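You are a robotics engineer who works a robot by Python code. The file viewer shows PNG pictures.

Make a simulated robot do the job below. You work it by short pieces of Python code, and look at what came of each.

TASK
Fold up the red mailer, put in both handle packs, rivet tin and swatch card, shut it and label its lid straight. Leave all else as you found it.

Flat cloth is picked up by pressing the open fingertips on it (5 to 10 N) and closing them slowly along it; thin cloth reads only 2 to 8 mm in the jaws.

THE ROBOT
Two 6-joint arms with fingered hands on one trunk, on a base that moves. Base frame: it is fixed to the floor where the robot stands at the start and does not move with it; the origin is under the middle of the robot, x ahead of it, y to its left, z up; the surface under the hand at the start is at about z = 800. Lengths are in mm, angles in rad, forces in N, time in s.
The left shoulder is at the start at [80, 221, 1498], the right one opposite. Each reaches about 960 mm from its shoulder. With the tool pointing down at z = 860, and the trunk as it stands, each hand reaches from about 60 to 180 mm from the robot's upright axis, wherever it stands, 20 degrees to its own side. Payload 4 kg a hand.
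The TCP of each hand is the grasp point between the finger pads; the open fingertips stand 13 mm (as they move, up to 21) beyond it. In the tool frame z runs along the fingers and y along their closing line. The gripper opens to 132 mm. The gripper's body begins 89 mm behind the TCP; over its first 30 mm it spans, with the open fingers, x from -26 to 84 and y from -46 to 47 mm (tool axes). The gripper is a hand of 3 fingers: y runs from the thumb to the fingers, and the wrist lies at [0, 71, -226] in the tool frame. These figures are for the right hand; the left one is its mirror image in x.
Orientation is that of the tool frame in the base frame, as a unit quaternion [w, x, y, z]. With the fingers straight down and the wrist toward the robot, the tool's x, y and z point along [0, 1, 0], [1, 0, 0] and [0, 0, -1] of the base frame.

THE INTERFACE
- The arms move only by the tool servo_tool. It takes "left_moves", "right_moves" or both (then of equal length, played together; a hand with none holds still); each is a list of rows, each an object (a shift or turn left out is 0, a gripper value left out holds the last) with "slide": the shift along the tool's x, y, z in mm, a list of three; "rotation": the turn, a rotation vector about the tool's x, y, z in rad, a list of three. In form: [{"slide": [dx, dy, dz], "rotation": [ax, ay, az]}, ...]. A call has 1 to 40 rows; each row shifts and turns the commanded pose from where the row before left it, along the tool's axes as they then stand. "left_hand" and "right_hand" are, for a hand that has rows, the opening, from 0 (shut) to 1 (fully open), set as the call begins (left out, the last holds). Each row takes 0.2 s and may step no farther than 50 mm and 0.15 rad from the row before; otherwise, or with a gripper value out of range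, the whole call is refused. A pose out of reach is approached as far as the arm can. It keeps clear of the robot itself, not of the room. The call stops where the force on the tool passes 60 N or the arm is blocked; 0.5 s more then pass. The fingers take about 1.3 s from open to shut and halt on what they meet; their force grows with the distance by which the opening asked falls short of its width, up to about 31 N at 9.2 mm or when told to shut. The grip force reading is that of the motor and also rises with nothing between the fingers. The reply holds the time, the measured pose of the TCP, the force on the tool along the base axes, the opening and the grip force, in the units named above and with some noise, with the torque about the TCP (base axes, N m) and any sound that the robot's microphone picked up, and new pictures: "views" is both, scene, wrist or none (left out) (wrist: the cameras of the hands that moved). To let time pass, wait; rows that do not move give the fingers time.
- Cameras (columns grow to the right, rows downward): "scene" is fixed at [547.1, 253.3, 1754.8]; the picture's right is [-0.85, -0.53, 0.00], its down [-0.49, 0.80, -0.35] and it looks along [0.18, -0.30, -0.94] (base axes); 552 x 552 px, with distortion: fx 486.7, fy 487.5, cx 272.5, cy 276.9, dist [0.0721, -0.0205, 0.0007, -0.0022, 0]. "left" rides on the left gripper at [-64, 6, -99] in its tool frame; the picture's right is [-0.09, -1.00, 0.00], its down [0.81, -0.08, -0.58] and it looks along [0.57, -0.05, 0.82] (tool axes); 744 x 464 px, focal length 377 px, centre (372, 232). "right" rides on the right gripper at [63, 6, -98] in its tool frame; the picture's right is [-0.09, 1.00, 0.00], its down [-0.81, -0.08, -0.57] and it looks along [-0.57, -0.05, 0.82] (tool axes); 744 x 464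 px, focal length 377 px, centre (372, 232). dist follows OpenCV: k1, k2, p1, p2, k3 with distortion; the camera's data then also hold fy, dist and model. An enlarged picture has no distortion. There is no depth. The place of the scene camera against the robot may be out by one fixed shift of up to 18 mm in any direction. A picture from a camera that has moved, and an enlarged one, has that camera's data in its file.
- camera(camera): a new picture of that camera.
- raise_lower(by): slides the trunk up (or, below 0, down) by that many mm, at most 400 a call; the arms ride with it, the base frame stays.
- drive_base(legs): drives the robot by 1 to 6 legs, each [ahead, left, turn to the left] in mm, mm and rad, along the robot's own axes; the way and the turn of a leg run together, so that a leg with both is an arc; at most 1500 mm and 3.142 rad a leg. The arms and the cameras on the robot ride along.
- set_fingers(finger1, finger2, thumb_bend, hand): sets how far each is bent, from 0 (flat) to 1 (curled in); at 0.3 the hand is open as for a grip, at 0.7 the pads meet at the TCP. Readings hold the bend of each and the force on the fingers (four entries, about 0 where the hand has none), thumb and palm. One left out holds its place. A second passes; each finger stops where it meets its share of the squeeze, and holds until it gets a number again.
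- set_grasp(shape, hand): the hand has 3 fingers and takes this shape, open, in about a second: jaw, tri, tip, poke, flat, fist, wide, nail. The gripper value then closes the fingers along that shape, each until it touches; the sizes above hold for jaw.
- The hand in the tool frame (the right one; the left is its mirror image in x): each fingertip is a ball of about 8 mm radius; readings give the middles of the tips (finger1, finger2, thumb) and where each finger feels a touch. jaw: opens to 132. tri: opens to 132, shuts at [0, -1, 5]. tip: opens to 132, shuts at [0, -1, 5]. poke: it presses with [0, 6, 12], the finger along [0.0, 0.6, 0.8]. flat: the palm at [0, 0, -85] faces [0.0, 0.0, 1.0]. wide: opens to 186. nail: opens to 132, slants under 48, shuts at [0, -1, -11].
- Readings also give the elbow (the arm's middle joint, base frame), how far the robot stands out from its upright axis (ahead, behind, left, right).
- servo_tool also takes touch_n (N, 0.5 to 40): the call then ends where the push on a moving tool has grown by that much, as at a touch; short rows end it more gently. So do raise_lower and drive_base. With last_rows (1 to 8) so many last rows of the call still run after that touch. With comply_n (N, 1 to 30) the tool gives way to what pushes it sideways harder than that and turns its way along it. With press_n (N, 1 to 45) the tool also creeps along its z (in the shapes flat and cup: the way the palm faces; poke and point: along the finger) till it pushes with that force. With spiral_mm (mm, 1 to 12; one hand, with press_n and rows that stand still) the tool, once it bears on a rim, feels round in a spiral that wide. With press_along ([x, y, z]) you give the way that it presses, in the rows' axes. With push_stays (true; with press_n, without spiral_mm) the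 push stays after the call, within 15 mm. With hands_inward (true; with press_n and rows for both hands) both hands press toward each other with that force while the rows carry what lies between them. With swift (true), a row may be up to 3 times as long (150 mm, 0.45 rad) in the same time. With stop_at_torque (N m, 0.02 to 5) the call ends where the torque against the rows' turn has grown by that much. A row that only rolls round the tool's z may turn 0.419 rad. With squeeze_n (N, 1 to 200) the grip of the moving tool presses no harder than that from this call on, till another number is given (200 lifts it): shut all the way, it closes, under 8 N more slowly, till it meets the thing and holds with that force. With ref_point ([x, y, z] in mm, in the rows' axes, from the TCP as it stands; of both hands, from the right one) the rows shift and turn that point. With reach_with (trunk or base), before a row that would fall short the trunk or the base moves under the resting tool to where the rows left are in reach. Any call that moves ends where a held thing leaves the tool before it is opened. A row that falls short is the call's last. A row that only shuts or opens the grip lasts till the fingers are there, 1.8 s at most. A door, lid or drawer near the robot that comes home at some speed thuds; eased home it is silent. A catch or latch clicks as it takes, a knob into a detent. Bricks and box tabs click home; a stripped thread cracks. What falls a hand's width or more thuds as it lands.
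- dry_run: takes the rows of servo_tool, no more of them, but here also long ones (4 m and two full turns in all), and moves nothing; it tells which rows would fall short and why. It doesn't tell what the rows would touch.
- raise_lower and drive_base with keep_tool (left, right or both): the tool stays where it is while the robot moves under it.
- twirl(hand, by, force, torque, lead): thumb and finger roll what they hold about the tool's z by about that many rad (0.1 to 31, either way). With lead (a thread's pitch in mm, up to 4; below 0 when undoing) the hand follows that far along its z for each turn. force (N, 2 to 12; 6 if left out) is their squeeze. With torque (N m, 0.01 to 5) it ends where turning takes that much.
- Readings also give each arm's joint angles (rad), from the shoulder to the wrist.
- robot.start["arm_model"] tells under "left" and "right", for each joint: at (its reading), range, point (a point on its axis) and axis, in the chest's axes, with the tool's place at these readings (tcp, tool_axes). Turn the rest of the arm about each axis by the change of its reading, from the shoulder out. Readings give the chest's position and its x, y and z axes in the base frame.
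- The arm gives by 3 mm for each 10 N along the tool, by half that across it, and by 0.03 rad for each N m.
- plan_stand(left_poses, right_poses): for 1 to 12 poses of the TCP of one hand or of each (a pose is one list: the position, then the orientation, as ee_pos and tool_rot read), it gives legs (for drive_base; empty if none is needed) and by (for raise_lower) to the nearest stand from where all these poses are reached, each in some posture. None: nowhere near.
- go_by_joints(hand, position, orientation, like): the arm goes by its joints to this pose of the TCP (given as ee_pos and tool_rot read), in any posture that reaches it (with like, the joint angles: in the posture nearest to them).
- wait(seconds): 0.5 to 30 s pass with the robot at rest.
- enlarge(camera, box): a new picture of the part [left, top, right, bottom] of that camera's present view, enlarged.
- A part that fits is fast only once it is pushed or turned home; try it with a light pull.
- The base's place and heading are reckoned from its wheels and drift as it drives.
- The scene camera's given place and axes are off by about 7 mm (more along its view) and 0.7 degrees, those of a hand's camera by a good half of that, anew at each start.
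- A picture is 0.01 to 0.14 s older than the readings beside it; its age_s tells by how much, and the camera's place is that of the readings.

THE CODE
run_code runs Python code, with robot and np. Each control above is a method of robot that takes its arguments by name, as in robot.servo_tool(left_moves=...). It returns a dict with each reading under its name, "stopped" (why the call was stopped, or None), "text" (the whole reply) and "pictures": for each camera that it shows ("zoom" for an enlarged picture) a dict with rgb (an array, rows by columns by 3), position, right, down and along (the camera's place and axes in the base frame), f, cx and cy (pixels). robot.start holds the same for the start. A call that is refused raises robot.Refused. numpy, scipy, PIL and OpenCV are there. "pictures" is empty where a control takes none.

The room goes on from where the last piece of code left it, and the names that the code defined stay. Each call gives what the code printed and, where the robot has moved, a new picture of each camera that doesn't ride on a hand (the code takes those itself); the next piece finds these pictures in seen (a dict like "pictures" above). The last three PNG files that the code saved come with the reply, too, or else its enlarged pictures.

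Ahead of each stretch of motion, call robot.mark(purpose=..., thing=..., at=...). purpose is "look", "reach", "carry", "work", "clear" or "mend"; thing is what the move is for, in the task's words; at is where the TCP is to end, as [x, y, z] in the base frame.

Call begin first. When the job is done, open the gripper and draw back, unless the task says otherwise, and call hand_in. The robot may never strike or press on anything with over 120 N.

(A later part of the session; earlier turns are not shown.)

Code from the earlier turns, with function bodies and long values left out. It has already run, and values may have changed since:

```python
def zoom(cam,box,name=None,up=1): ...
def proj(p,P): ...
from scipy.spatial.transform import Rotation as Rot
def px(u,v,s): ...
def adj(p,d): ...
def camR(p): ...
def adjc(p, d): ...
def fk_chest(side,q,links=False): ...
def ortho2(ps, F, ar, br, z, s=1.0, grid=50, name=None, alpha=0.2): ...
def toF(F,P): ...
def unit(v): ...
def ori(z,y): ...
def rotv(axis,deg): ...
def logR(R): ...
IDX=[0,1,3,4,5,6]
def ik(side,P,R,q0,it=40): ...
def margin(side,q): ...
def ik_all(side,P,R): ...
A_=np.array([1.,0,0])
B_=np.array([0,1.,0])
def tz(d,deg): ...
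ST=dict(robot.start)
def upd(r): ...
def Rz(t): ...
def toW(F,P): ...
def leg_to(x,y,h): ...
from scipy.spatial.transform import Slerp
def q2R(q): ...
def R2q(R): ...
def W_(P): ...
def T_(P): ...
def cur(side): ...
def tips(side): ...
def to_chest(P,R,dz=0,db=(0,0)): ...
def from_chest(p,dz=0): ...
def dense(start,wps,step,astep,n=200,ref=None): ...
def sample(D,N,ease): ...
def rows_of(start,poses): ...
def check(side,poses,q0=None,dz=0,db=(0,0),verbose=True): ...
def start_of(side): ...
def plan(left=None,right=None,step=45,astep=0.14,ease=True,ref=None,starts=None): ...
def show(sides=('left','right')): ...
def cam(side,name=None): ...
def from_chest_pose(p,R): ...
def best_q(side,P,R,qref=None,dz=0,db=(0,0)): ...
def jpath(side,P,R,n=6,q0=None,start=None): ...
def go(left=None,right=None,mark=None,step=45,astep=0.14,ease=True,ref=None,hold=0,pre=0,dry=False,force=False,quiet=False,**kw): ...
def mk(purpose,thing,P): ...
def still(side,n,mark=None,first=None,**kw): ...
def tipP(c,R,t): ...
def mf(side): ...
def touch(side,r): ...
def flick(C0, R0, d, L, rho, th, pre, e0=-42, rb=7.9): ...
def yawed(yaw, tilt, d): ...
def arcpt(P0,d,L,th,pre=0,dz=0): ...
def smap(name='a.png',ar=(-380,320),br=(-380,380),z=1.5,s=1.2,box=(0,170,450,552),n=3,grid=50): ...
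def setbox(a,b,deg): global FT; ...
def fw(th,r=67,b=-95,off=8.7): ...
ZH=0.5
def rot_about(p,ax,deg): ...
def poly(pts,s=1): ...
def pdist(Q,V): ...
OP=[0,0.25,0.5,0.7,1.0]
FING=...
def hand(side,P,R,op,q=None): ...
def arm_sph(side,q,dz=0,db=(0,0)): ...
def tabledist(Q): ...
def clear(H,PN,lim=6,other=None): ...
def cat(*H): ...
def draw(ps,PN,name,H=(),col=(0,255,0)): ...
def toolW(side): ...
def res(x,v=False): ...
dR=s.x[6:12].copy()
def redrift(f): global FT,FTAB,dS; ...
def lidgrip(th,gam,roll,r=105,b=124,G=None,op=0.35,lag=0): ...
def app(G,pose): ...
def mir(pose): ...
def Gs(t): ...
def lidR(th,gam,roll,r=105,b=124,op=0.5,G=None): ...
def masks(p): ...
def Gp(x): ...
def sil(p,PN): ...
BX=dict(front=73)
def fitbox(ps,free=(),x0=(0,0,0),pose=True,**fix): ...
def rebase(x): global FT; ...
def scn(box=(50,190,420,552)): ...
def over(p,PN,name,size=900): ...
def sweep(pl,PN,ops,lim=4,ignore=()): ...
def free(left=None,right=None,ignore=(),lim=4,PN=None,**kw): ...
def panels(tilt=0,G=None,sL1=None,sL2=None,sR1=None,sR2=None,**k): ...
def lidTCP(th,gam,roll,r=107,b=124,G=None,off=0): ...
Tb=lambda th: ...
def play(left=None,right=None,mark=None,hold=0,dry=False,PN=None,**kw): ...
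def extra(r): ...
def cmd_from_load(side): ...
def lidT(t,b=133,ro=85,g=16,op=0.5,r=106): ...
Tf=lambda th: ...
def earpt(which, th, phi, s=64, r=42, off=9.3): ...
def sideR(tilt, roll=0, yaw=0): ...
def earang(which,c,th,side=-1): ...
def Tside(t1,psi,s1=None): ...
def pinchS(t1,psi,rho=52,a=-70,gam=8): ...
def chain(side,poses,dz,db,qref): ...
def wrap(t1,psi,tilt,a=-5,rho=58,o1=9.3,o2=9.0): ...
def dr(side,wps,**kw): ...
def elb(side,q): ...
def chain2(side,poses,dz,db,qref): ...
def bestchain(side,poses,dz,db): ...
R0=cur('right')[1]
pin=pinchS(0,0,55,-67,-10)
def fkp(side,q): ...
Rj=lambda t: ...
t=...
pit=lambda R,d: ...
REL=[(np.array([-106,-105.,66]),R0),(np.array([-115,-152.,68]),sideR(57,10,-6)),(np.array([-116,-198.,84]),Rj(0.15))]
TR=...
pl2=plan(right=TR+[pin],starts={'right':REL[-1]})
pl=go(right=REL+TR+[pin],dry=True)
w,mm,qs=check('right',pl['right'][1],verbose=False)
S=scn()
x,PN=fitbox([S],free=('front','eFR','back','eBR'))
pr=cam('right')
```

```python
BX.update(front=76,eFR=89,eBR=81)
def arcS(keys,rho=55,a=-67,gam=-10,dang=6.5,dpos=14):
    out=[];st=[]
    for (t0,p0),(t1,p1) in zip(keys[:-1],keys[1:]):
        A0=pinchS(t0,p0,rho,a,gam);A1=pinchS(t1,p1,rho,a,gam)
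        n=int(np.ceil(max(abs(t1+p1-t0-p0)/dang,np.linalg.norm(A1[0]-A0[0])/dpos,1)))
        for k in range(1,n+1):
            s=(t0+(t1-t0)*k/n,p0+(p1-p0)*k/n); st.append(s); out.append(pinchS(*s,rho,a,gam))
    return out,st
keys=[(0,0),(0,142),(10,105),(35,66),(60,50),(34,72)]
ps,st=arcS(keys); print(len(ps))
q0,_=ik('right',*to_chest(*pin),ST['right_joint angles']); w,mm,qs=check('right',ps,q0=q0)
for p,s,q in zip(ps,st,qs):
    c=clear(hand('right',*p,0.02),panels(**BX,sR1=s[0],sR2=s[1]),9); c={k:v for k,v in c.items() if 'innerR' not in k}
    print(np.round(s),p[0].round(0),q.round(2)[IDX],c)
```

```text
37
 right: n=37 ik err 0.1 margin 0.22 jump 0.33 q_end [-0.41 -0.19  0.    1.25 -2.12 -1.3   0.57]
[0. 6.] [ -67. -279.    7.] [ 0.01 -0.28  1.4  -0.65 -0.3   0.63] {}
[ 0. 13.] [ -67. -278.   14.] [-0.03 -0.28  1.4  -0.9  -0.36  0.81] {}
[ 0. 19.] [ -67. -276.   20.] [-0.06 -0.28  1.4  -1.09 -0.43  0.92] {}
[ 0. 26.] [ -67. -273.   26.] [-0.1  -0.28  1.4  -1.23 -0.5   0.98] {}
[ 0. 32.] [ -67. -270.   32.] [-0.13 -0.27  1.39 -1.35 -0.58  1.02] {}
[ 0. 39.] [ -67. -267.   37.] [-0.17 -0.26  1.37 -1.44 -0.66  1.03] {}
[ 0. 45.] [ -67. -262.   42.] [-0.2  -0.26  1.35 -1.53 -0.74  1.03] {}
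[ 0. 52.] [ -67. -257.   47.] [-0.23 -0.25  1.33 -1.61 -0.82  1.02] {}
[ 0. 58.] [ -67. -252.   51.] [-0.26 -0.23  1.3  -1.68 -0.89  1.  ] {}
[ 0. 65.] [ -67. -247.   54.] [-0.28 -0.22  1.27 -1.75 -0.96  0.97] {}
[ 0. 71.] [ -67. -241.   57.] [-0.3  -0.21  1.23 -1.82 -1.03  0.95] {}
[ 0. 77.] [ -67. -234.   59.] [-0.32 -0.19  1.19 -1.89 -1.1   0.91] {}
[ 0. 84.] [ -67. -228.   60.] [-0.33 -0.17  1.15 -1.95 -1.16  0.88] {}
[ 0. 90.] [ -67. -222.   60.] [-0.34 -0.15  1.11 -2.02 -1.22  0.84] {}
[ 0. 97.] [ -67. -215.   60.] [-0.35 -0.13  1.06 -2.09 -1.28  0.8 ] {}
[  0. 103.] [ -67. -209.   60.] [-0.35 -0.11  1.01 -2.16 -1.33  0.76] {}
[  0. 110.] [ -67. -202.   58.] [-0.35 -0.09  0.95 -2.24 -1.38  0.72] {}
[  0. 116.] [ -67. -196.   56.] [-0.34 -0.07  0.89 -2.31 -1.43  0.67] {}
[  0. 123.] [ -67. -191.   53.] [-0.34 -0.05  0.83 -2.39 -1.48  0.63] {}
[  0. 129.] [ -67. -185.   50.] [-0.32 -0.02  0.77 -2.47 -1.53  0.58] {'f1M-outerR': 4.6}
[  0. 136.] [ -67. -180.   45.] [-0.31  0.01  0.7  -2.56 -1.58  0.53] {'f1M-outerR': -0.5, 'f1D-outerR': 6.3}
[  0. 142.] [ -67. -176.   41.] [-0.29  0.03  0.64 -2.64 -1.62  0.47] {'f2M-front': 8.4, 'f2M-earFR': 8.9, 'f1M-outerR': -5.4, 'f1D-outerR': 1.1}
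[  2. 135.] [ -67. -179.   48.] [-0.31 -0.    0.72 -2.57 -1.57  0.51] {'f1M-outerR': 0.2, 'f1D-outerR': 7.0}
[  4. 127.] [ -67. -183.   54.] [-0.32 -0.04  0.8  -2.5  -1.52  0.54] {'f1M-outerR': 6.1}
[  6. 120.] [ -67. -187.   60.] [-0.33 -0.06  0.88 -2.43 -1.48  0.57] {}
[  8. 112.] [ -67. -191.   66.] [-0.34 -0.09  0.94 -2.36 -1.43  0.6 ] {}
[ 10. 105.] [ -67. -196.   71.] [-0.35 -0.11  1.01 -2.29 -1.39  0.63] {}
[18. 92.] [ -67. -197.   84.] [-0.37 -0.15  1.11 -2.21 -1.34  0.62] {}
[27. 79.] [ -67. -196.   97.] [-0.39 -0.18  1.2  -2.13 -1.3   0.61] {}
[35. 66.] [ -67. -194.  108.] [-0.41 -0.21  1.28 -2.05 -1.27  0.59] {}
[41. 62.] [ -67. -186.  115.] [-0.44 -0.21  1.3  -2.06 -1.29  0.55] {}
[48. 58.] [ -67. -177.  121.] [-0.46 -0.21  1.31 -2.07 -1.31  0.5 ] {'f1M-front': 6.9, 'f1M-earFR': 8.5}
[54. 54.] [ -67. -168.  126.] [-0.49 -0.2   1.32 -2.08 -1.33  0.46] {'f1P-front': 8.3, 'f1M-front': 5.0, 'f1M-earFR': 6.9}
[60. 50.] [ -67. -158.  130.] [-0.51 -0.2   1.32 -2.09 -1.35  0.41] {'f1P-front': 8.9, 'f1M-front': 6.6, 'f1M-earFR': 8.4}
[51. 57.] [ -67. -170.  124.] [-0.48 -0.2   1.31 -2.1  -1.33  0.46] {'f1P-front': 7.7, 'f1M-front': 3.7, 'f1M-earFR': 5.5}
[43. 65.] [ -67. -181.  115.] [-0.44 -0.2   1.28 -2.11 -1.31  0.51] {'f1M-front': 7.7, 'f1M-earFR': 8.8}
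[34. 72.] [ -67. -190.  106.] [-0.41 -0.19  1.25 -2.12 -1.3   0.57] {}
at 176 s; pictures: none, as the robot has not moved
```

```python
pin=pinchS(0,0,57,-70,-10)
go(right=[pin],step=14,astep=0.1,mark=('reach','red mailer (right side wall)'),right_hand=0.25,quiet=True)
r=still('right',1,right_hand=0.0,squeeze_n=200); print(touch('right',r))
keys=[(0,0),(0,60)]
ps,st=arcS(keys,57,-70,-10)
r=play(right=ps,mark=('work','red mailer (right side wall)')); print(touch('right',r), r['right_torque']); show(['left'])
S=scn(); x,PN=fitbox([S],free=('sR1','sR2'),sR1=0,sR2=60); over(S,PN,'s.png')
pr=cam('right'); draw(pr,PN,'r.png')
```

```text
right: P[ -67.4 -278.7   -0.2] z[ 0.98 -0.17  0.  ] y[-0. -0.  1.] F[ 1.3 -0.1  0.5] w0.0 gf31.2 ff[13.6, 11.8, 0.0, 0.0, 25.5, 0.1] tips[[-60.6, -267.5, 8.1], [-64.5, -291.4, 7.8], [-64.8, -278.7, -6.3]]
[([-60.9, -269.1, 3.1], [-0.4, -1.5, -5.0]), ([-64.8, -291.7, 3.0], [-0.3, -0.3, -4.8]), ([-64.0, -278.9, 0.6], [0.8, -0.2, 6.9])]
  right err [ 2.3 -1.1  0.1] [ 0.2 -0.4  0.1]
right: P[ -67.7 -252.7   53.5] z[ 0.98 -0.09  0.16] y[-0.01  0.86  0.5 ] F[-0.  -3.8  2.2] w0.0 gf30.4 ff[15.6, 13.7, 0.0, 0.1, 32.2, 0.0] tips[[-60.8, -240.0, 48.0], [-66.0, -251.5, 68.4], [-65.1, -258.0, 50.5]]
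[([-60.7, -244.7, 46.0], [0.1, -4.7, -2.0]), ([-65.8, -256.1, 65.5], [0.2, -4.6, -2.9]), ([-65.3, -252.9, 54.0], [-0.2, 5.0, 3.5])] [0.02, 0.01, 0.07]
left: P[ 9.4 52.5 13.3] z[-0.  0. -1.] y[-0.63  0.78  0.  ] F[-1.  -0.5 25. ] w131.4 gf0.1 ff[3.4, 12.9, 0.1, 0.1, 8.8, 0.0] tips[[-27.7, 117.9, 8.2], [-46.0, 103.0, 9.0], [55.7, -5.7, 10.0]]
fit [ 0.  -0.5  0.3] {'sR1': -4.5, 'sR2': 60.8} 4574
at 182 s; pictures: scene, s.png, r.png
```

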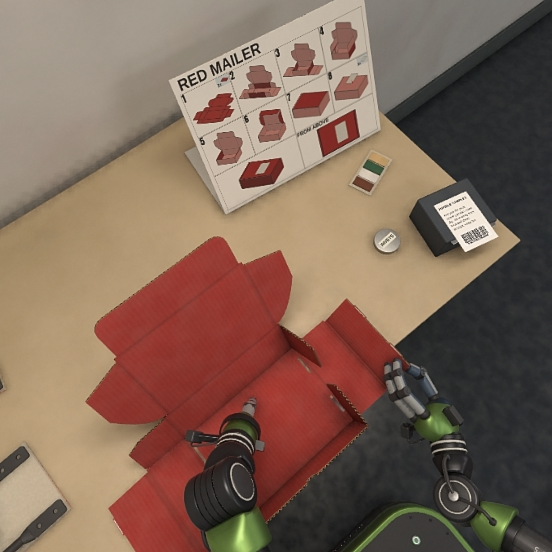

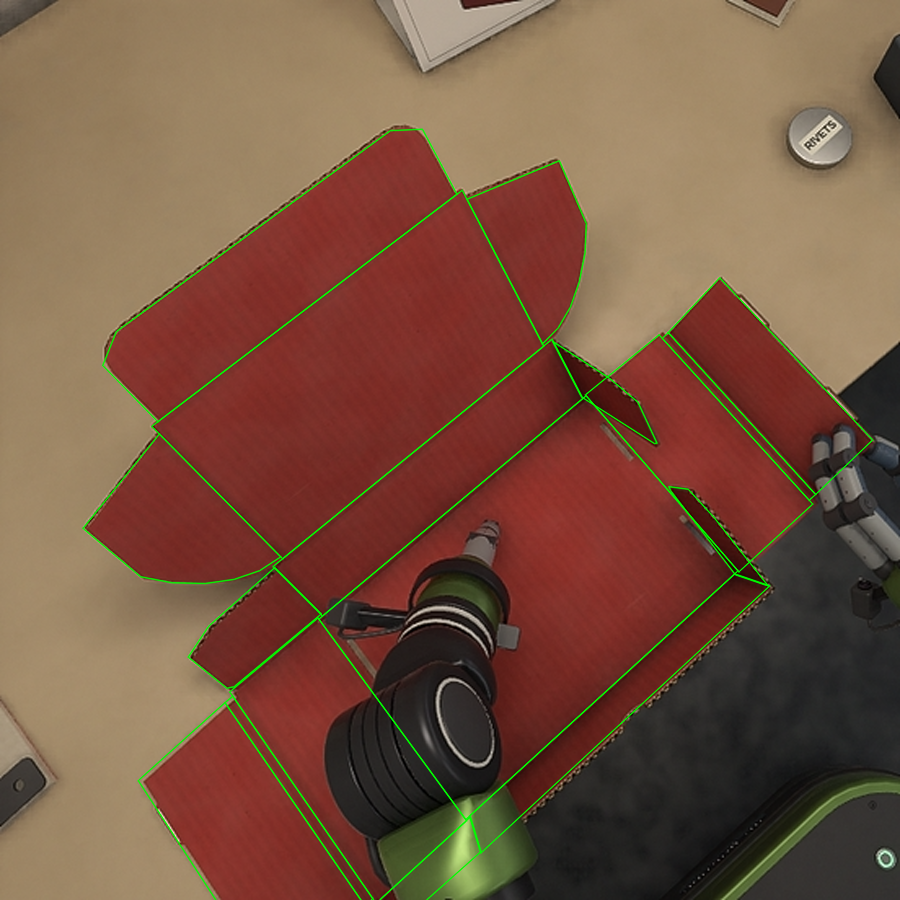

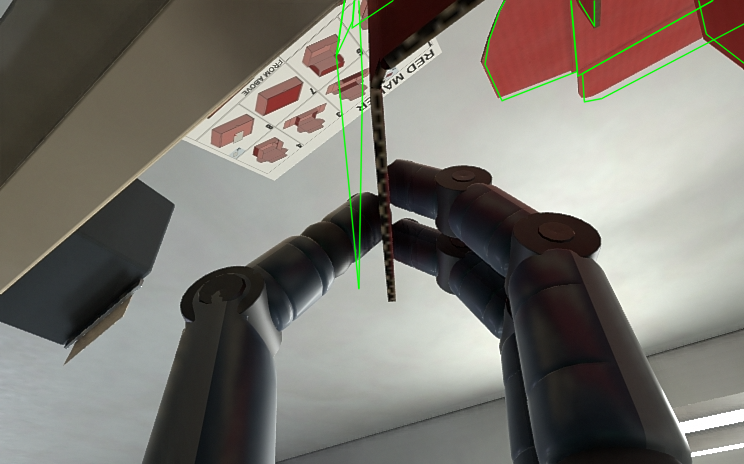

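```python
p=adjc(zoom('right',[300,0,480,130]),dR); over(p,panels(**BX,sR1=0,sR2=60),'z.png')
```

```text
at 182 s; pictures: z.png
```

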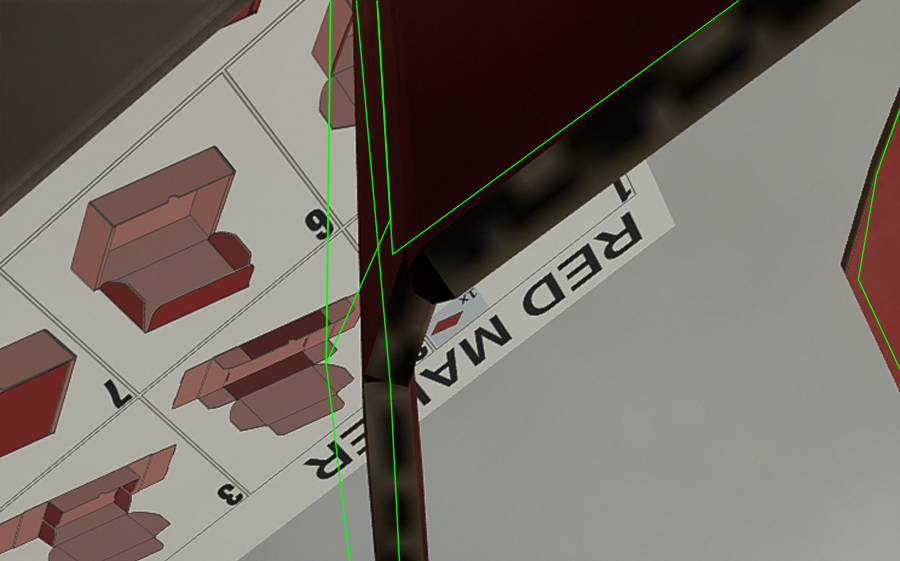

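```python
keys=[(0,60),(0,132),(10,103),(35,66),(60,50),(34,70)]
ps,st=arcS(keys,57,-70,-10)
for p,s in zip(ps,st):
    c=clear(hand('right',*p,0.0),panels(**BX,sR1=s[0],sR2=s[1]),5); c={k:v for k,v in c.items() if 'innerR' not in k}
    if c: print(np.round(s),c)
r=play(right=ps,mark=('work','red mailer (right side wall)')); print(touch('right',r), r['right_torque']); show(['left'])
S=scn(); x,PN=fitbox([S],free=('sR1','sR2'),sR1=34,sR2=70); over(S,PN,'s.png')
pr=cam('right'); draw(pr,panels(**BX,sR1=34,sR2=70),'r.png')
```

```text
right err [ 1.6  0.9 -0.5] [-0.1 -0.2  0.3]
right: P[ -68.4 -190.8  107.7] z[0.98 0.05 0.17] y[-0.    0.97 -0.24] F[0.1 0.3 0. ] w0.0 gf30.8 ff[16.2, 14.9, 0.0, 0.0, 31.7, 0.0] tips[[-61.5, -185.5, 94.9], [-66.7, -179.5, 117.6], [-65.9, -196.7, 109.2]]
[([-61.4, -190.0, 97.3], [0.2, -4.4, 2.4]), ([-66.6, -184.4, 119.2], [0.1, -4.8, 1.7]), ([-65.6, -191.4, 108.5], [0.3, 5.3, -0.7])] [0.01, 0.06, 0.0]
left: P[ 9.4 52.6 13.2] z[-0.  0. -1.] y[-0.63  0.78  0.  ] F[-1.  -0.9 26.3] w130.7 gf0.1 ff[4.3, 13.5, 0.0, 0.1, 8.2, 0.0] tips[[-27.5, 118.1, 8.1], [-45.8, 103.2, 8.9], [55.6, -5.6, 9.9]]
fit [0. 0. 0.] {'sR1': 40.0, 'sR2': 82.0} 4707
at 188 s; pictures: scene, s.png, r.png
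```

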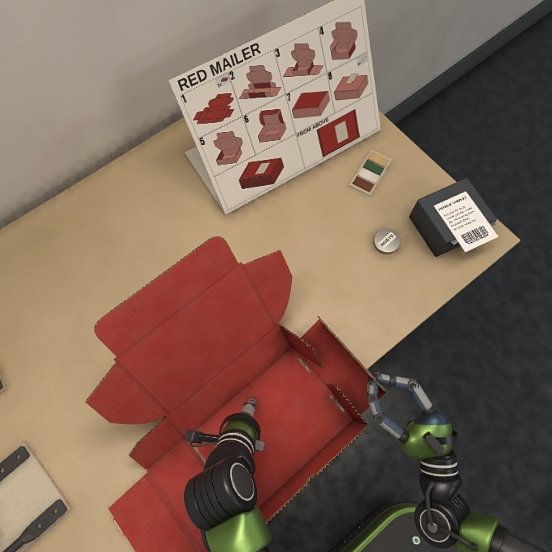

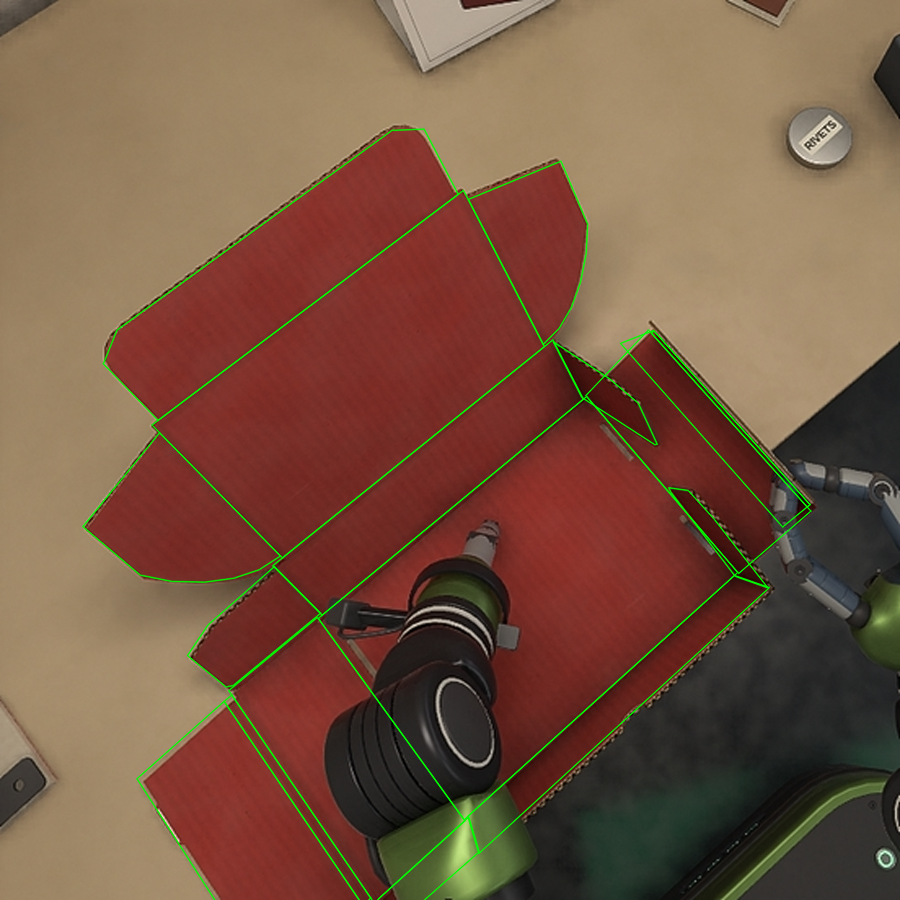

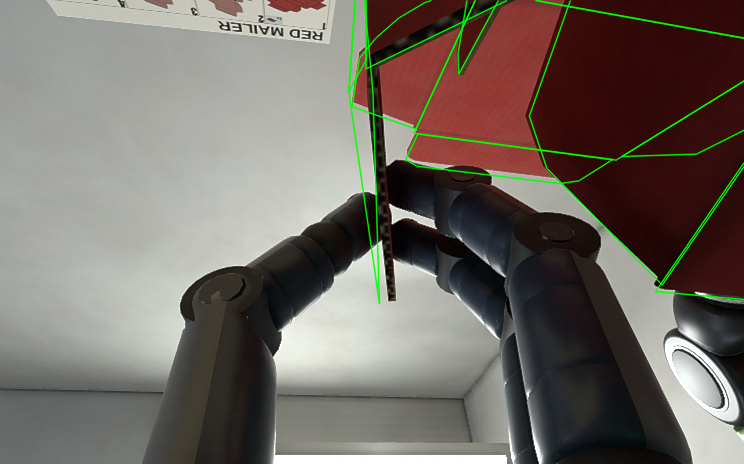

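```python
BX.update(sR1=34,sR2=70)
half=lambda op: float(np.interp(op,OP,FING[:,2,0]))
def wrap2(t1,psi,rt,op,a=-5,o1=9.3,o2=9.0):
    T1,T3=Tside(t1,psi); d=2*half(op)+0.8; c1=(T1@[a,-135-rt,ZH-o1,1])[:3]
    p0=(T3@[a,-224,ZH-o2,1])[:3]; u=-T3[:3,1]; w=p0-c1; bq=w@u; disc=bq*bq-(w@w-d*d); rho=-bq+np.sqrt(max(disc,0)); c2=p0+u*rho
    y=unit(c2-c1); tilt=np.degrees(np.arctan2(y[2],y[1])); R=yawed(90,tilt,B_)
    return ((c1+c2)/2-R[:,2]*4.5,R),round(rho,1),round(tilt,1)
KA=[(38,80,70,.5),(52,84,66,.5),(70,88,62,.5),(90,95,56,.5)]
KB=[(90,115,50,.36),(90,135,45,.25),(90,160,38,.12),(90,179,34,.075)]
for k in KA+KB:
    p,rho,tl=wrap2(*k); c=clear(hand('right',*p,k[3]),panels(**{**BX,'sR1':k[0],'sR2':k[1]}),7,other=hand('left',*cur('left'),1.0))
    print(k,p[0].round(0),rho,tl,c)
print(bestchain('right',[wrap2(*k)[0] for k in KA+KB],0,(0,0)))
print(ST['right_joint angles'])
```

```text
(38, 80, 70, 0.5) [  -5. -192.   78.] 62.7 78.6 {'thD-outerR': 4.0, 'thT-outerR': 0.1, 'thD-spineR': 6.0, 'thT-spineR': 5.5, 'f1D-innerR': 5.5, 'f1T-innerR': 0.3, 'f2D-innerR': 5.5, 'f2T-innerR': 0.3}
(52, 84, 66, 0.5) [  -5. -169.   86.] 61.6 64.2 {'thD-outerR': 4.0, 'thT-outerR': 0.1, 'f1D-innerR': 5.5, 'f1T-innerR': 0.2, 'f2D-innerR': 5.5, 'f2T-innerR': 0.2}
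(70, 88, 62, 0.5) [  -5. -139.   88.] 60.7 45.9 {'thD-outerR': 3.9, 'thT-outerR': 0.1, 'f1D-innerR': 5.5, 'f1T-innerR': 0.2, 'f2D-innerR': 5.5, 'f2T-innerR': 0.2}
(90, 95, 56, 0.5) [  -5. -109.   78.] 60.3 24.6 {'thD-outerR': 3.8, 'thT-outerR': 0.0, 'f1D-innerR': 5.4, 'f1T-innerR': 0.1, 'f2D-innerR': 5.4, 'f2T-innerR': 0.1}
(90, 115, 50, 0.36) [  -5. -117.   67.] 43.5 23.6 {'thT-earFR': 5.8, 'thD-outerR': 4.1, 'thT-outerR': -0.2, 'f1D-innerR': 4.7, 'f1T-innerR': -0.4, 'f2D-innerR': 4.7, 'f2T-innerR': -0.4}
(90, 135, 45, 0.25) [  -5. -127.   63.] 24.5 36.1 {'thT-earFR': 4.9, 'thD-outerR': 4.9, 'thT-outerR': -0.4, 'f1D-innerR': 3.2, 'f1T-innerR': -0.6, 'f2D-innerR': 3.2, 'f2T-innerR': -0.6}
(90, 160, 38, 0.12) [  -5. -127.   50.] 37.0 20.0 {'thD-earFR': 5.5, 'thT-earFR': 1.3, 'thD-outerR': 0.9, 'thT-outerR': -3.9, 'f1D-innerR': -0.9, 'f1T-innerR': -4.3, 'f2D-innerR': -0.9, 'f2T-innerR': -4.3}
(90, 179, 34, 0.075) [  -5. -131.   37.] 51.5 -7.1 {'f1T-earFR': 4.7, 'thD-earFR': 6.7, 'thT-earFR': 3.7, 'thD-outerR': 2.7, 'thT-outerR': -0.1, 'f1D-innerR': 3.5, 'f1T-innerR': -0.6, 'f2D-innerR': 3.5, 'f2T-innerR': -0.6}
[(0.22, 0.18, 302, [0.3, 0.5, 0.8, 0.6, -1.6, -2.0], [-0.4, 0.5, 1.0, -0.8, -1.8, -1.3])]
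[-0.429, -0.208, 0.0, 1.271, -2.089, -1.304, 0.576]
at 188 s; pictures: none, as the robot has not moved
```

```python
WA=[wrap2(*k)[0] for k in KA]
P0,Rc=start_of('right')
E0=(WA[0][0]-WA[0][1][:,2]*38+np.array([0,0,-4]),WA[0][1])
qa=np.array(ST['right_joint angles']); qb=best_q('right',*E0,qref=[0.3,0.5,0,0.8,0.6,-1.6,-2.0]); print(qb.round(2))
Rj=lambda t: fkp('right',qa*(1-t)+qb*t)[1]
for t in np.linspace(0,1,6): print(t,fkp('right',qa*(1-t)+qb*t)[0].round(0),Rj(t)[:,2].round(2),Rj(t)[:,1].round(2))
sl=lambda A,B,t: Slerp([0,1],Rot.from_matrix([A,B]))(t).as_matrix()
UP=[(P0+np.array([0,6,26]),Rc),(P0+np.array([2,6,56]),sl(Rc,E0[1],0.06))]
TR=[(np.array([-55,-222.,178]),sl(Rc,E0[1],0.35)),(np.array([-25,-262.,140]),sl(Rc,E0[1],0.7)),(np.array([-8,-256.,92]),sl(Rc,E0[1],0.97)),E0]
pl=plan(right=UP,step=25); print(sweep(pl,panels(**BX),{'right':0.15},8))
pl2=plan(right=TR,starts={'right':UP[-1]}); print(len(pl2['right'][1]),sweep(pl2,panels(**BX),{'right':0.5},14))
pl=go(right=UP+TR+WA,dry=True)
w,mm,qs=check('right',pl['right'][1],verbose=False); print(np.array(qs)[::2][:,IDX].round(2))
```

```text
[ 0.37  0.58  0.    0.68  0.61 -1.56 -2.06]
0.0 [ -72. -188.  109.] [0.98 0.05 0.18] [-0.    0.97 -0.24]
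0.2 [ -52. -309.    2.] [ 0.84 -0.42 -0.34] [ 0.36  0.9  -0.23]
0.4 [ -84. -337.  -96.] [ 0.41 -0.37 -0.83] [ 0.48  0.86 -0.14]
0.6000000000000001 [ -97. -282. -123.] [ 0.07  0.15 -0.99] [0.49 0.85 0.17]
0.8 [ -61. -223.  -55.] [-0.01  0.72 -0.69] [0.39 0.64 0.66]
1.0 [  -5. -229.   81.] [-0.    0.98 -0.2 ] [0.   0.2  0.98]
{'r:thT-innerR': (7.7, 1), 'r:f1T-innerR': (7.5, 2)}
17 {}
 right: n=26 ik err 0.2 margin 0.23 jump 0.52 q_end [-0.19  0.38  0.    1.36 -0.27 -1.78 -1.45]
DRY ['every row is in reach']
[[-0.44 -0.24  1.38 -2.05 -1.27  0.49]
 [-0.35 -0.38  1.77 -1.79 -0.89  0.2 ]
 [-0.13 -0.42  1.96 -1.25 -0.54 -0.3 ]
 [ 0.11 -0.37  2.05 -0.25 -0.55 -1.27]
 [ 0.29 -0.23  2.01  0.23 -0.88 -1.71]
 [ 0.39 -0.05  1.86  0.41 -1.18 -1.85]
 [ 0.43  0.12  1.63  0.51 -1.41 -1.9 ]
 [ 0.43  0.3   1.32  0.57 -1.56 -1.95]
 [ 0.42  0.53  0.81  0.6  -1.6  -2.06]
 [ 0.28  0.48  0.89  0.57 -1.58 -1.93]
 [ 0.16  0.38  1.21  0.33 -1.65 -1.73]
 [ 0.01  0.36  1.36  0.06 -1.72 -1.59]
 [-0.16  0.37  1.37 -0.21 -1.77 -1.48]]
at 188 s; pictures: scene
```

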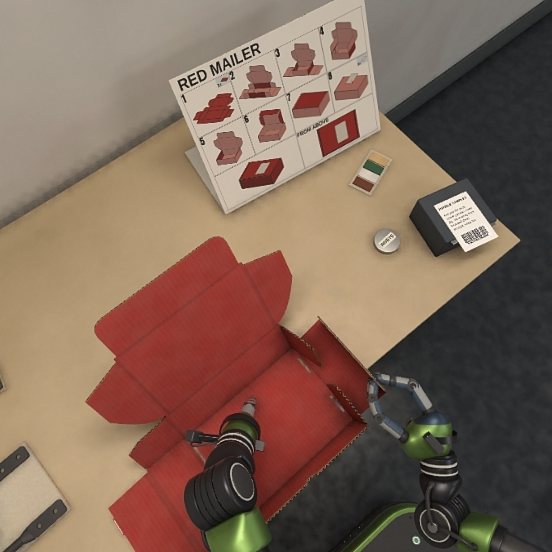

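```python
mix=lambda t,m: sl(sl(Rc,E0[1],t),Rj(t),m)
UP=[(P0+np.array([0,6,26]),Rc),(P0+np.array([4,6,56]),mix(0.06,0.4))]
TR=[(np.array([-45,-222.,172]),mix(0.35,0.35)),(np.array([-20,-262.,135]),mix(0.7,0.3)),(np.array([-8,-256.,92]),sl(Rc,E0[1],0.97)),E0]
pl2=plan(right=TR,starts={'right':UP[-1]}); c=sweep(pl2,panels(**BX),{'right':0.5},10); print(c); assert not c
pl=go(right=UP+TR+WA,dry=True)
go(right=UP,step=28,pre=1,ease=False,right_hand=0.16,mark=('clear','red mailer (right side wall)'),quiet=True)
free(right=TR,right_hand=0.5,lim=6,mark=('reach','red mailer (right side wall)'))
S=scn(); over(S,panels(**BX),'s.png')
pr=cam('right'); x,PN=fitbox([pr],free=('sR1','sR2'),pose=False); draw(pr,panels(**BX),'r.png')
```

```text
{}
 right: n=27 ik err 0.2 margin 0.23 jump 0.30 q_end [-0.19  0.38  0.    1.36 -0.27 -1.78 -1.45]
DRY ['every row is in reach']
  right err [ 2.1  0.8 -0.1] [ 0.2 -0.3  0.1]
right: P[  -2.9 -228.6   81.1] z[-0.    0.98 -0.19] y[-0.01  0.19  0.98] F[-0.6 -0.7  0.2] w65.7 gf0.0 ff[0.5, 0.4, 0.1, 0.0, 0.0, 0.0] tips[[-15.3, -215.2, 119.8], [9.2, -215.0, 120.6], [-2.4, -233.5, 38.8]]
fit [0. 0. 0.] {'sR1': 22.0, 'sR2': 73.0} 5507
at 194 s; pictures: scene, s.png, r.png
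```

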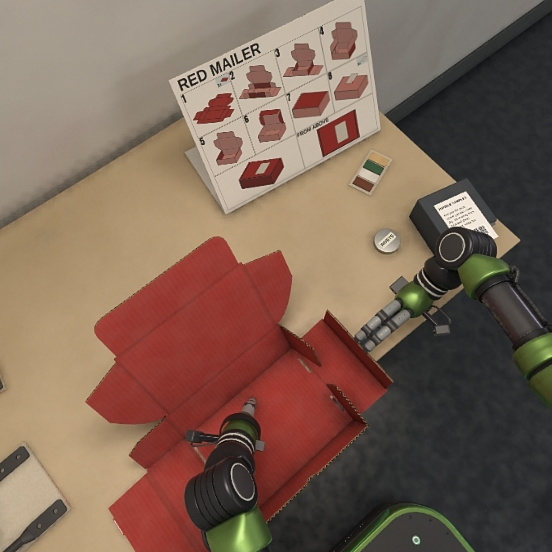

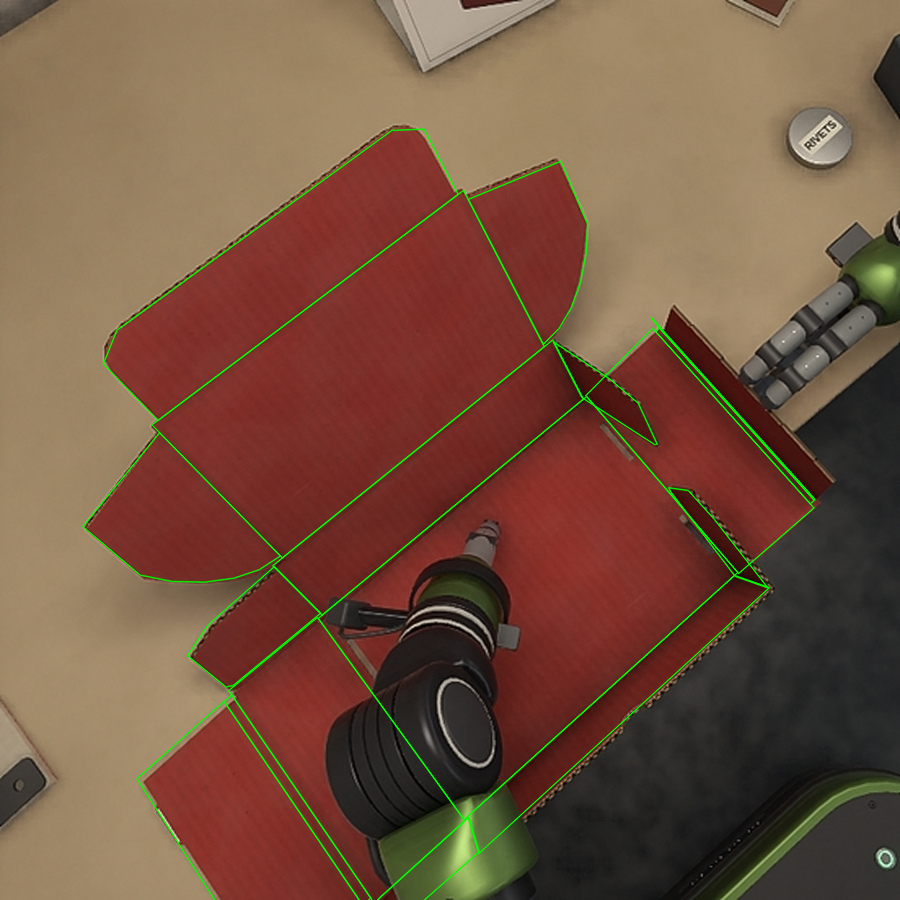

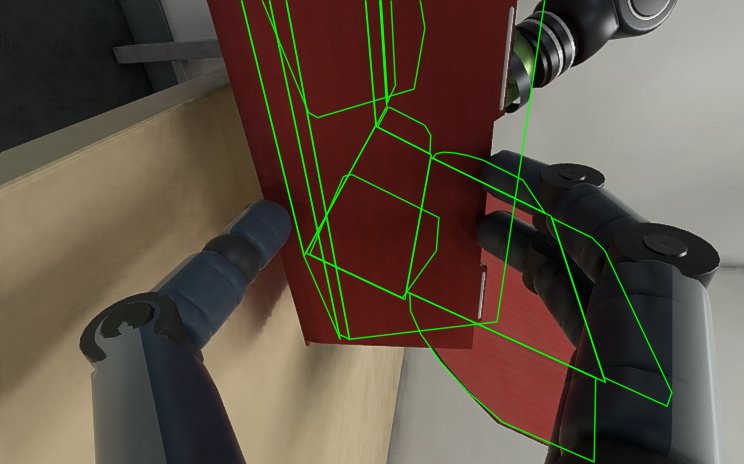

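```python
from scipy.optimize import least_squares
k9=900/S['rgb'].shape[1]
def pj(p,V,k=1): return (proj(p,np.array([W_(v) for v in V]))+.5)*k-.5
def resid(x):
    PN=panels(**{**BX,'sR1':x[0],'sR2':x[1]}); I=PN['innerR']; O=PN['outerR']
    I=I[np.lexsort((I[:,0],I[:,2].round(0)))]; O=O[np.lexsort((O[:,0],O[:,2].round(0)))]
    r1=(pj(pr,[O[3],I[3]])-np.array([(307,345),(472,348)])).ravel()
    r2=(pj(S,[I[2],I[3]],k9)-np.array([(835,483),(673,307)])).ravel()
    return np.r_[r1,r2]
s=least_squares(resid,[25,68]); print(s.x,s.fun.round(1))
BX.update(sR1=s.x[0],sR2=s.x[1]); draw(pr,panels(**BX),'r.png')
for k in [(30,72,74,.5),(38,80,70,.5)]:
    p,rho,tl=wrap2(*k); print(k,p[0].round(0),rho,tl,clear(hand('right',*p,.5),panels(**{**BX,'sR1':k[0],'sR2':k[1]}),12))
```

```text
[22.081 73.453] [ 2.3  2.6 -1.6  2.6 -3.9 -1.2 -2.7 -1.9]
(30, 72, 74, 0.5) [  -5. -209.   71.] 63.9 90.4 {'thD-outerR': 4.3, 'thT-outerR': 0.1, 'thD-spineR': 4.8, 'thT-spineR': 2.7, 'f1D-innerR': 5.5, 'f1T-innerR': 0.3, 'f2D-innerR': 5.5, 'f2T-innerR': 0.3, 'thD-innerR': 10.8, 'thT-innerR': 9.5, 'thP-table': 11.3, 'thM-table': 6.4}
(38, 80, 70, 0.5) [  -5. -192.   78.] 62.7 78.6 {'thD-outerR': 4.0, 'thT-outerR': 0.1, 'thD-spineR': 6.0, 'thT-spineR': 5.5, 'f1D-innerR': 5.5, 'f1T-innerR': 0.3, 'f2D-innerR': 5.5, 'f2T-innerR': 0.3}
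at 194 s; pictures: r.png
```

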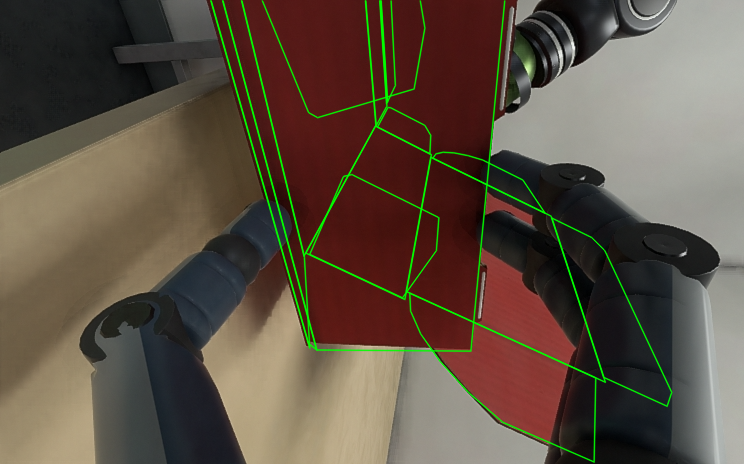

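```python
Rw=WA[0][1]
r=go(right=[(np.array([-6,-227.,67]),Rw),(np.array([-6,-208.,68]),Rw),(WA[0][0]+[0,0,-2],Rw),WA[1],WA[2]],step=13,astep=0.1,mark=('work','red mailer (right side wall)')); print(touch('right',r)); show(['left'])
S=scn(); x,PN=fitbox([S],free=('back','front'),sR1=70,sR2=88); over(S,PN,'s.png')
pr=cam('right'); draw(pr,PN,'r.png')
```

```text
right err [  4.2 -14.2  15.4] [-3.7 -0.8 -0.5]
right: P[  -0.8 -153.5  103.8] z[ 0.02  0.67 -0.74] y[-0.    0.74  0.67] F[ -5.7 -29.   37. ] w66.0 gf0.2 ff[2.2, 1.1, 0.1, 0.0, 46.6, 0.0] tips[[-12.9, -120.8, 125.7], [10.9, -121.3, 126.0], [-0.6, -183.6, 70.4]]
[([-12.3, -115.7, 121.1], [0.6, 5.1, -4.6]), ([13.8, -115.0, 119.5], [2.9, 6.2, -6.6]), ([-1.0, -180.1, 65.0], [-0.4, 3.5, -5.3])]
left: P[ 8.  55.4 13.8] z[ 0.01  0.02 -1.  ] y[-0.62  0.79  0.01] F[ 3.1  9.6 24.8] w130.8 gf0.2 ff[8.8, 7.4, 0.0, 0.1, 8.4, 0.0] tips[[-28.3, 121.2, 9.1], [-46.8, 106.5, 9.6], [54.7, -3.6, 10.0]]
fit [1.5  2.   1.35] {'back': 61.1, 'front': 75.6} 5848
at 197 s; pictures: scene, s.png, r.png
```

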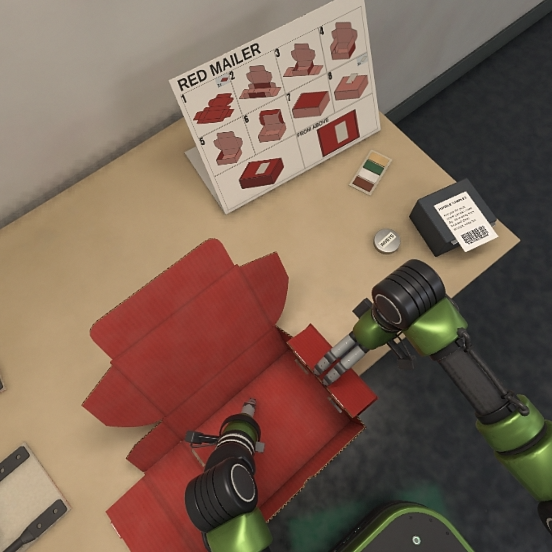

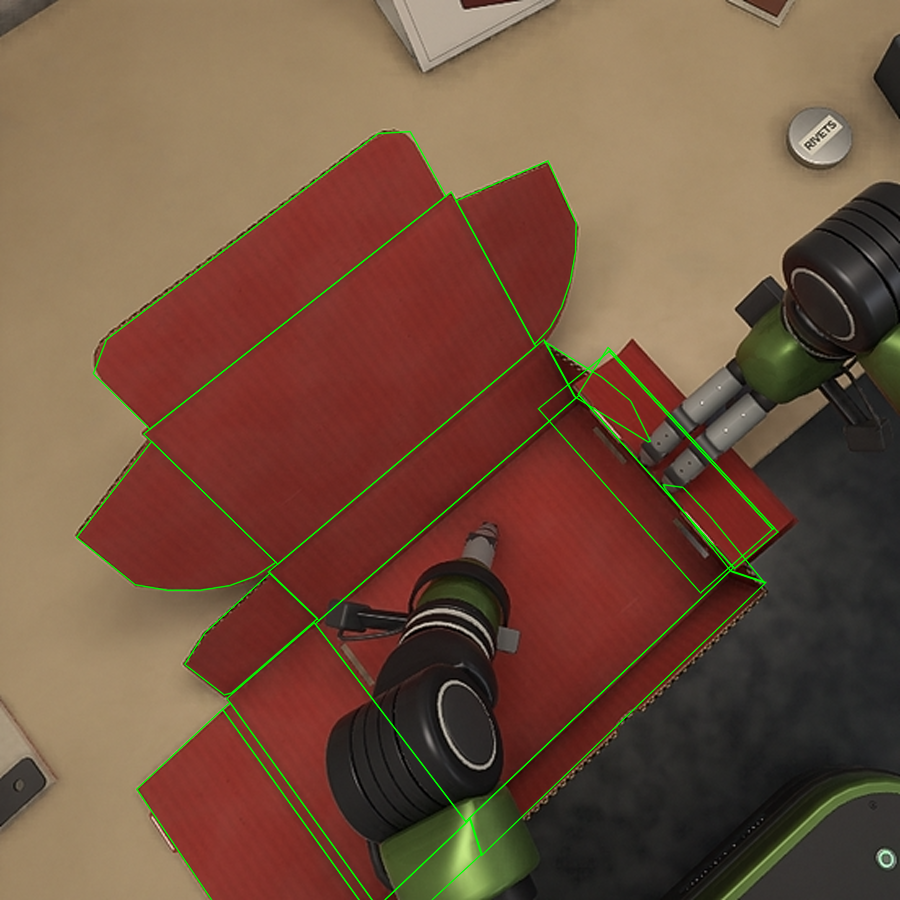

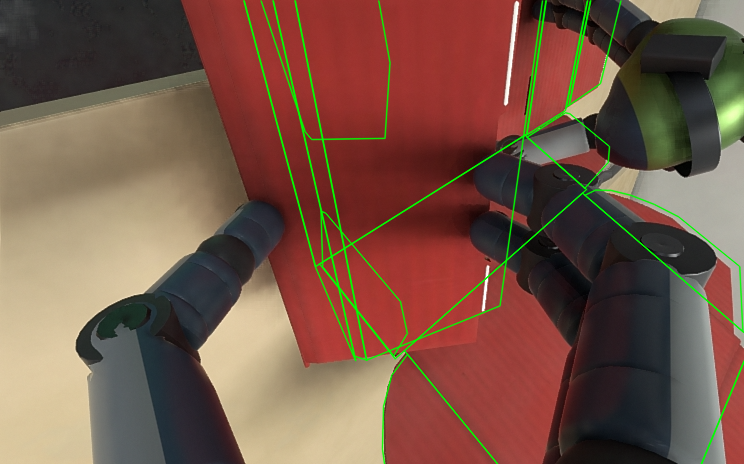

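```python
Pm,Rm=cur('right')
def rh(deg,out=0):
    G=rot_about((0,-133,ZH),-A_,deg); P,R=app(G,(Pm,Rm)); u=unit((app(G,(tips('right')[2],Rm))[0]-np.array([0,-133,ZH]))*[0,1,1]); return (P+u*out+[-3,0,0],R)
TH=np.array([0,-41.4,4.3])
R72=yawed(90,72,B_)
th=lambda b,z,tl: tipP((-4,b,z),yawed(90,tl,B_),TH)
BK=[(Pm,Rm),rh(-12,1),rh(-25,4),th(-229,30,71),th(-222,16.5,72),th(-200,16.5,72)]
for p in BK: print(p[0].round(0),np.degrees(np.arctan2(p[1][2,1],p[1][1,1])).round(0),(p[0]+p[1]@TH).round(0),(p[0]+p[1]@(TH*[1,-1,1])).round(0),{k:v for k,v in clear(hand('right',*p,.5),{},12).items()})
go(right=BK[:-1],step=13,astep=0.1,mark=('mend','red mailer (right side wall)'),quiet=True)
r=go(right=BK[-1:],step=8,touch_n=8,mark=('mend','red mailer (right side wall)')); print(touch('right',r)); show(['left'])
S=scn(); x,PN=fitbox([S],free=('back','front'),sR1=30,sR2=100); over(S,PN,'s.png')
pr=cam('right'); draw(pr,PN,'r.png')
```

```text
[  -1. -154.  104.] 42.0 [  -1. -181.   73.] [  -1. -120.  128.] {}
[  -4. -175.   98.] 54.0 [  -4. -196.   62.] [  -4. -148.  129.] {}
[  -4. -199.   87.] 67.0 [  -4. -211.   48.] [  -4. -179.  124.] {}
[  -4. -220.   71.] 71.0 [  -4. -229.   30.] [  -4. -202.  108.] {}
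[  -4. -213.   57.] 72.0 [  -4. -222.   16.] [  -4. -196.   95.] {'thM-table': 7.5, 'thD-table': 6.4, 'thT-table': 10.2}
[  -4. -191.   57.] 72.0 [  -4. -200.   16.] [  -4. -174.   95.] {'thM-table': 7.5, 'thD-table': 6.4, 'thT-table': 10.2}
  right err [ 3.2  1.9 -1.8] [-0.  -0.2 -0.1]
right: P[  -0.8 -189.4   55.4] z[ 0.    0.95 -0.31] y[-0.    0.31  0.95] F[-0.3 -1.1  0.9] w66.9 gf0.0 ff[1.0, 0.0, 0.1, 0.0, 0.0, 0.1] tips[[-12.3, -170.6, 92.8], [11.4, -170.6, 93.0], [-0.3, -198.5, 14.4]]
[([-16.6, -162.1, 91.7], [-4.3, 8.5, -1.1]), None, None]
left: P[ 9.6 55.2 13. ] z[ 0.  0. -1.] y[-0.62  0.78  0.  ] F[-3.1  5.7 27.4] w131.5 gf0.1 ff[4.5, 12.3, 0.1, 0.0, 10.8, 0.0] tips[[-26.9, 120.9, 7.7], [-45.3, 106.1, 8.5], [56.1, -3.5, 8.9]]
fit [0.75 5.5  0.45] {'back': 60.8, 'front': 76.0} 4877
at 202 s; pictures: scene, s.png, r.png
```

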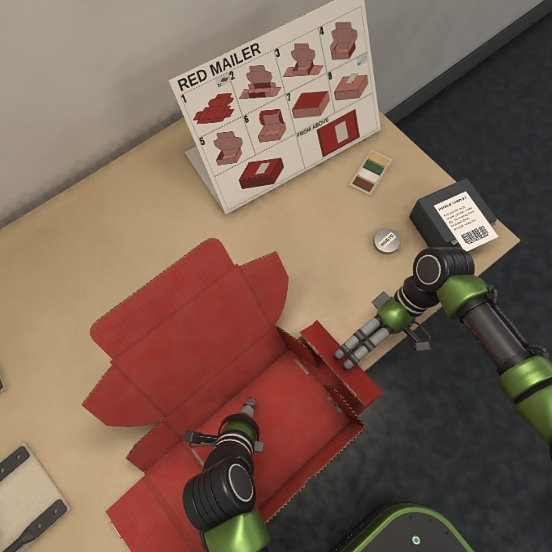

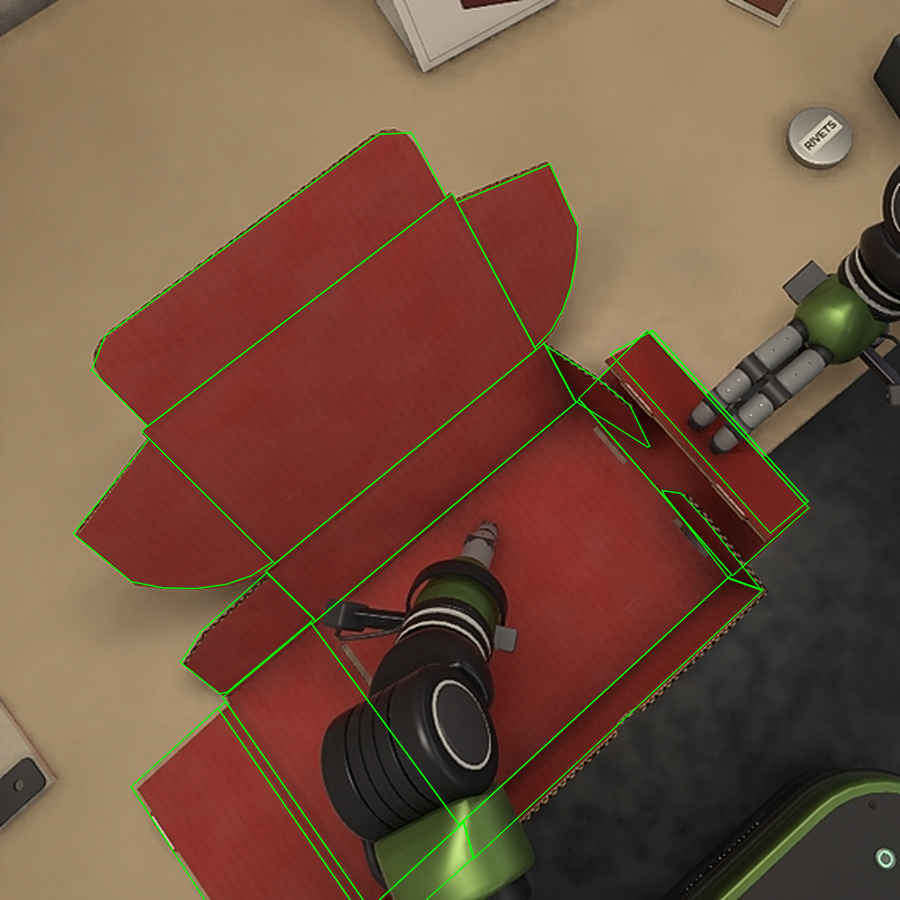

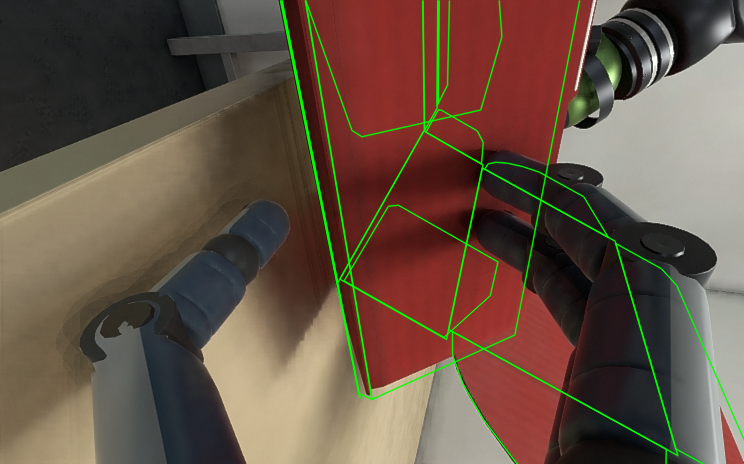

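```python
rebase((0.75,5.5,0.45))
KA=[(36,96,61,.5),(50,90,60,.5),(70,90,58,.5),(90,97,54,.5)]
WA=[wrap2(*k,a=-7)[0] for k in KA]
for k in KA:
    p,rho,tl=wrap2(*k); print(k,p[0].round(0),rho,tl,{a:b for a,b in clear(hand('right',*p,k[3]),panels(**{**BX,'sR1':k[0],'sR2':k[1]}),6).items() if 'T-' not in a})
r=go(right=WA[:3],step=10,astep=0.08,touch_n=14,mark=('work','red mailer (right side wall)')); print(touch('right',r)); show(['left'])
S=scn(); x,PN=fitbox([S],free=('back','front'),sR1=70,sR2=90); over(S,PN,'s.png')
pr=cam('right'); draw(pr,PN,'r.png'); cam('left','l.png');
```

```text
box in table frame [-192.9   -0.2] 1.43
(36, 96, 61, 0.5) [  -5. -183.   70.] 62.8 73.8 {'thD-outerR': 3.5, 'f1D-innerR': 5.5, 'f2D-innerR': 5.5}
(50, 90, 60, 0.5) [  -5. -168.   80.] 60.3 65.7 {'thD-outerR': 3.9, 'f1D-innerR': 5.5, 'f2D-innerR': 5.5}
(70, 90, 58, 0.5) [  -5. -139.   85.] 59.3 47.3 {'thD-outerR': 4.1, 'f1D-innerR': 5.4, 'f2D-innerR': 5.4}
(90, 97, 54, 0.5) [  -5. -108.   76.] 60.2 24.4 {'thD-outerR': 3.8, 'f1D-innerR': 5.3, 'f2D-innerR': 5.3}
  right err [-0.4  0.8  2.1] [-0.1 -0.  -0.2]
right: P[  -7.4 -138.    87.4] z[ 0.    0.73 -0.68] y[0.   0.68 0.73] F[-0.5 -2.4  0.7] w66.7 gf0.1 ff[0.1, 0.8, 0.0, 0.0, 2.4, 0.0] tips[[-19.7, -105.5, 114.5], [4.3, -105.2, 113.7], [-7.9, -163.6, 53.3]]
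[None, ([2.9, -97.6, 109.0], [-1.4, 7.6, -4.7]), ([-7.3, -156.9, 55.9], [0.6, 6.7, 2.7])]
left: P[ 9.5 49.4 12.8] z[ 0.    0.01 -1.  ] y[-0.61  0.79  0.  ] F[-3.3  4.8 27.6] w130.7 gf0.0 ff[5.0, 11.8, 0.1, 0.0, 10.3, 0.0] tips[[-26.5, 115.3, 7.7], [-45.1, 100.7, 8.5], [55.5, -9.6, 8.6]]
fit [ 0.  -0.5  0. ] {'back': 60.8, 'front': 76.0} 4791
at 205 s; pictures: scene, s.png, r.png, l.png
```

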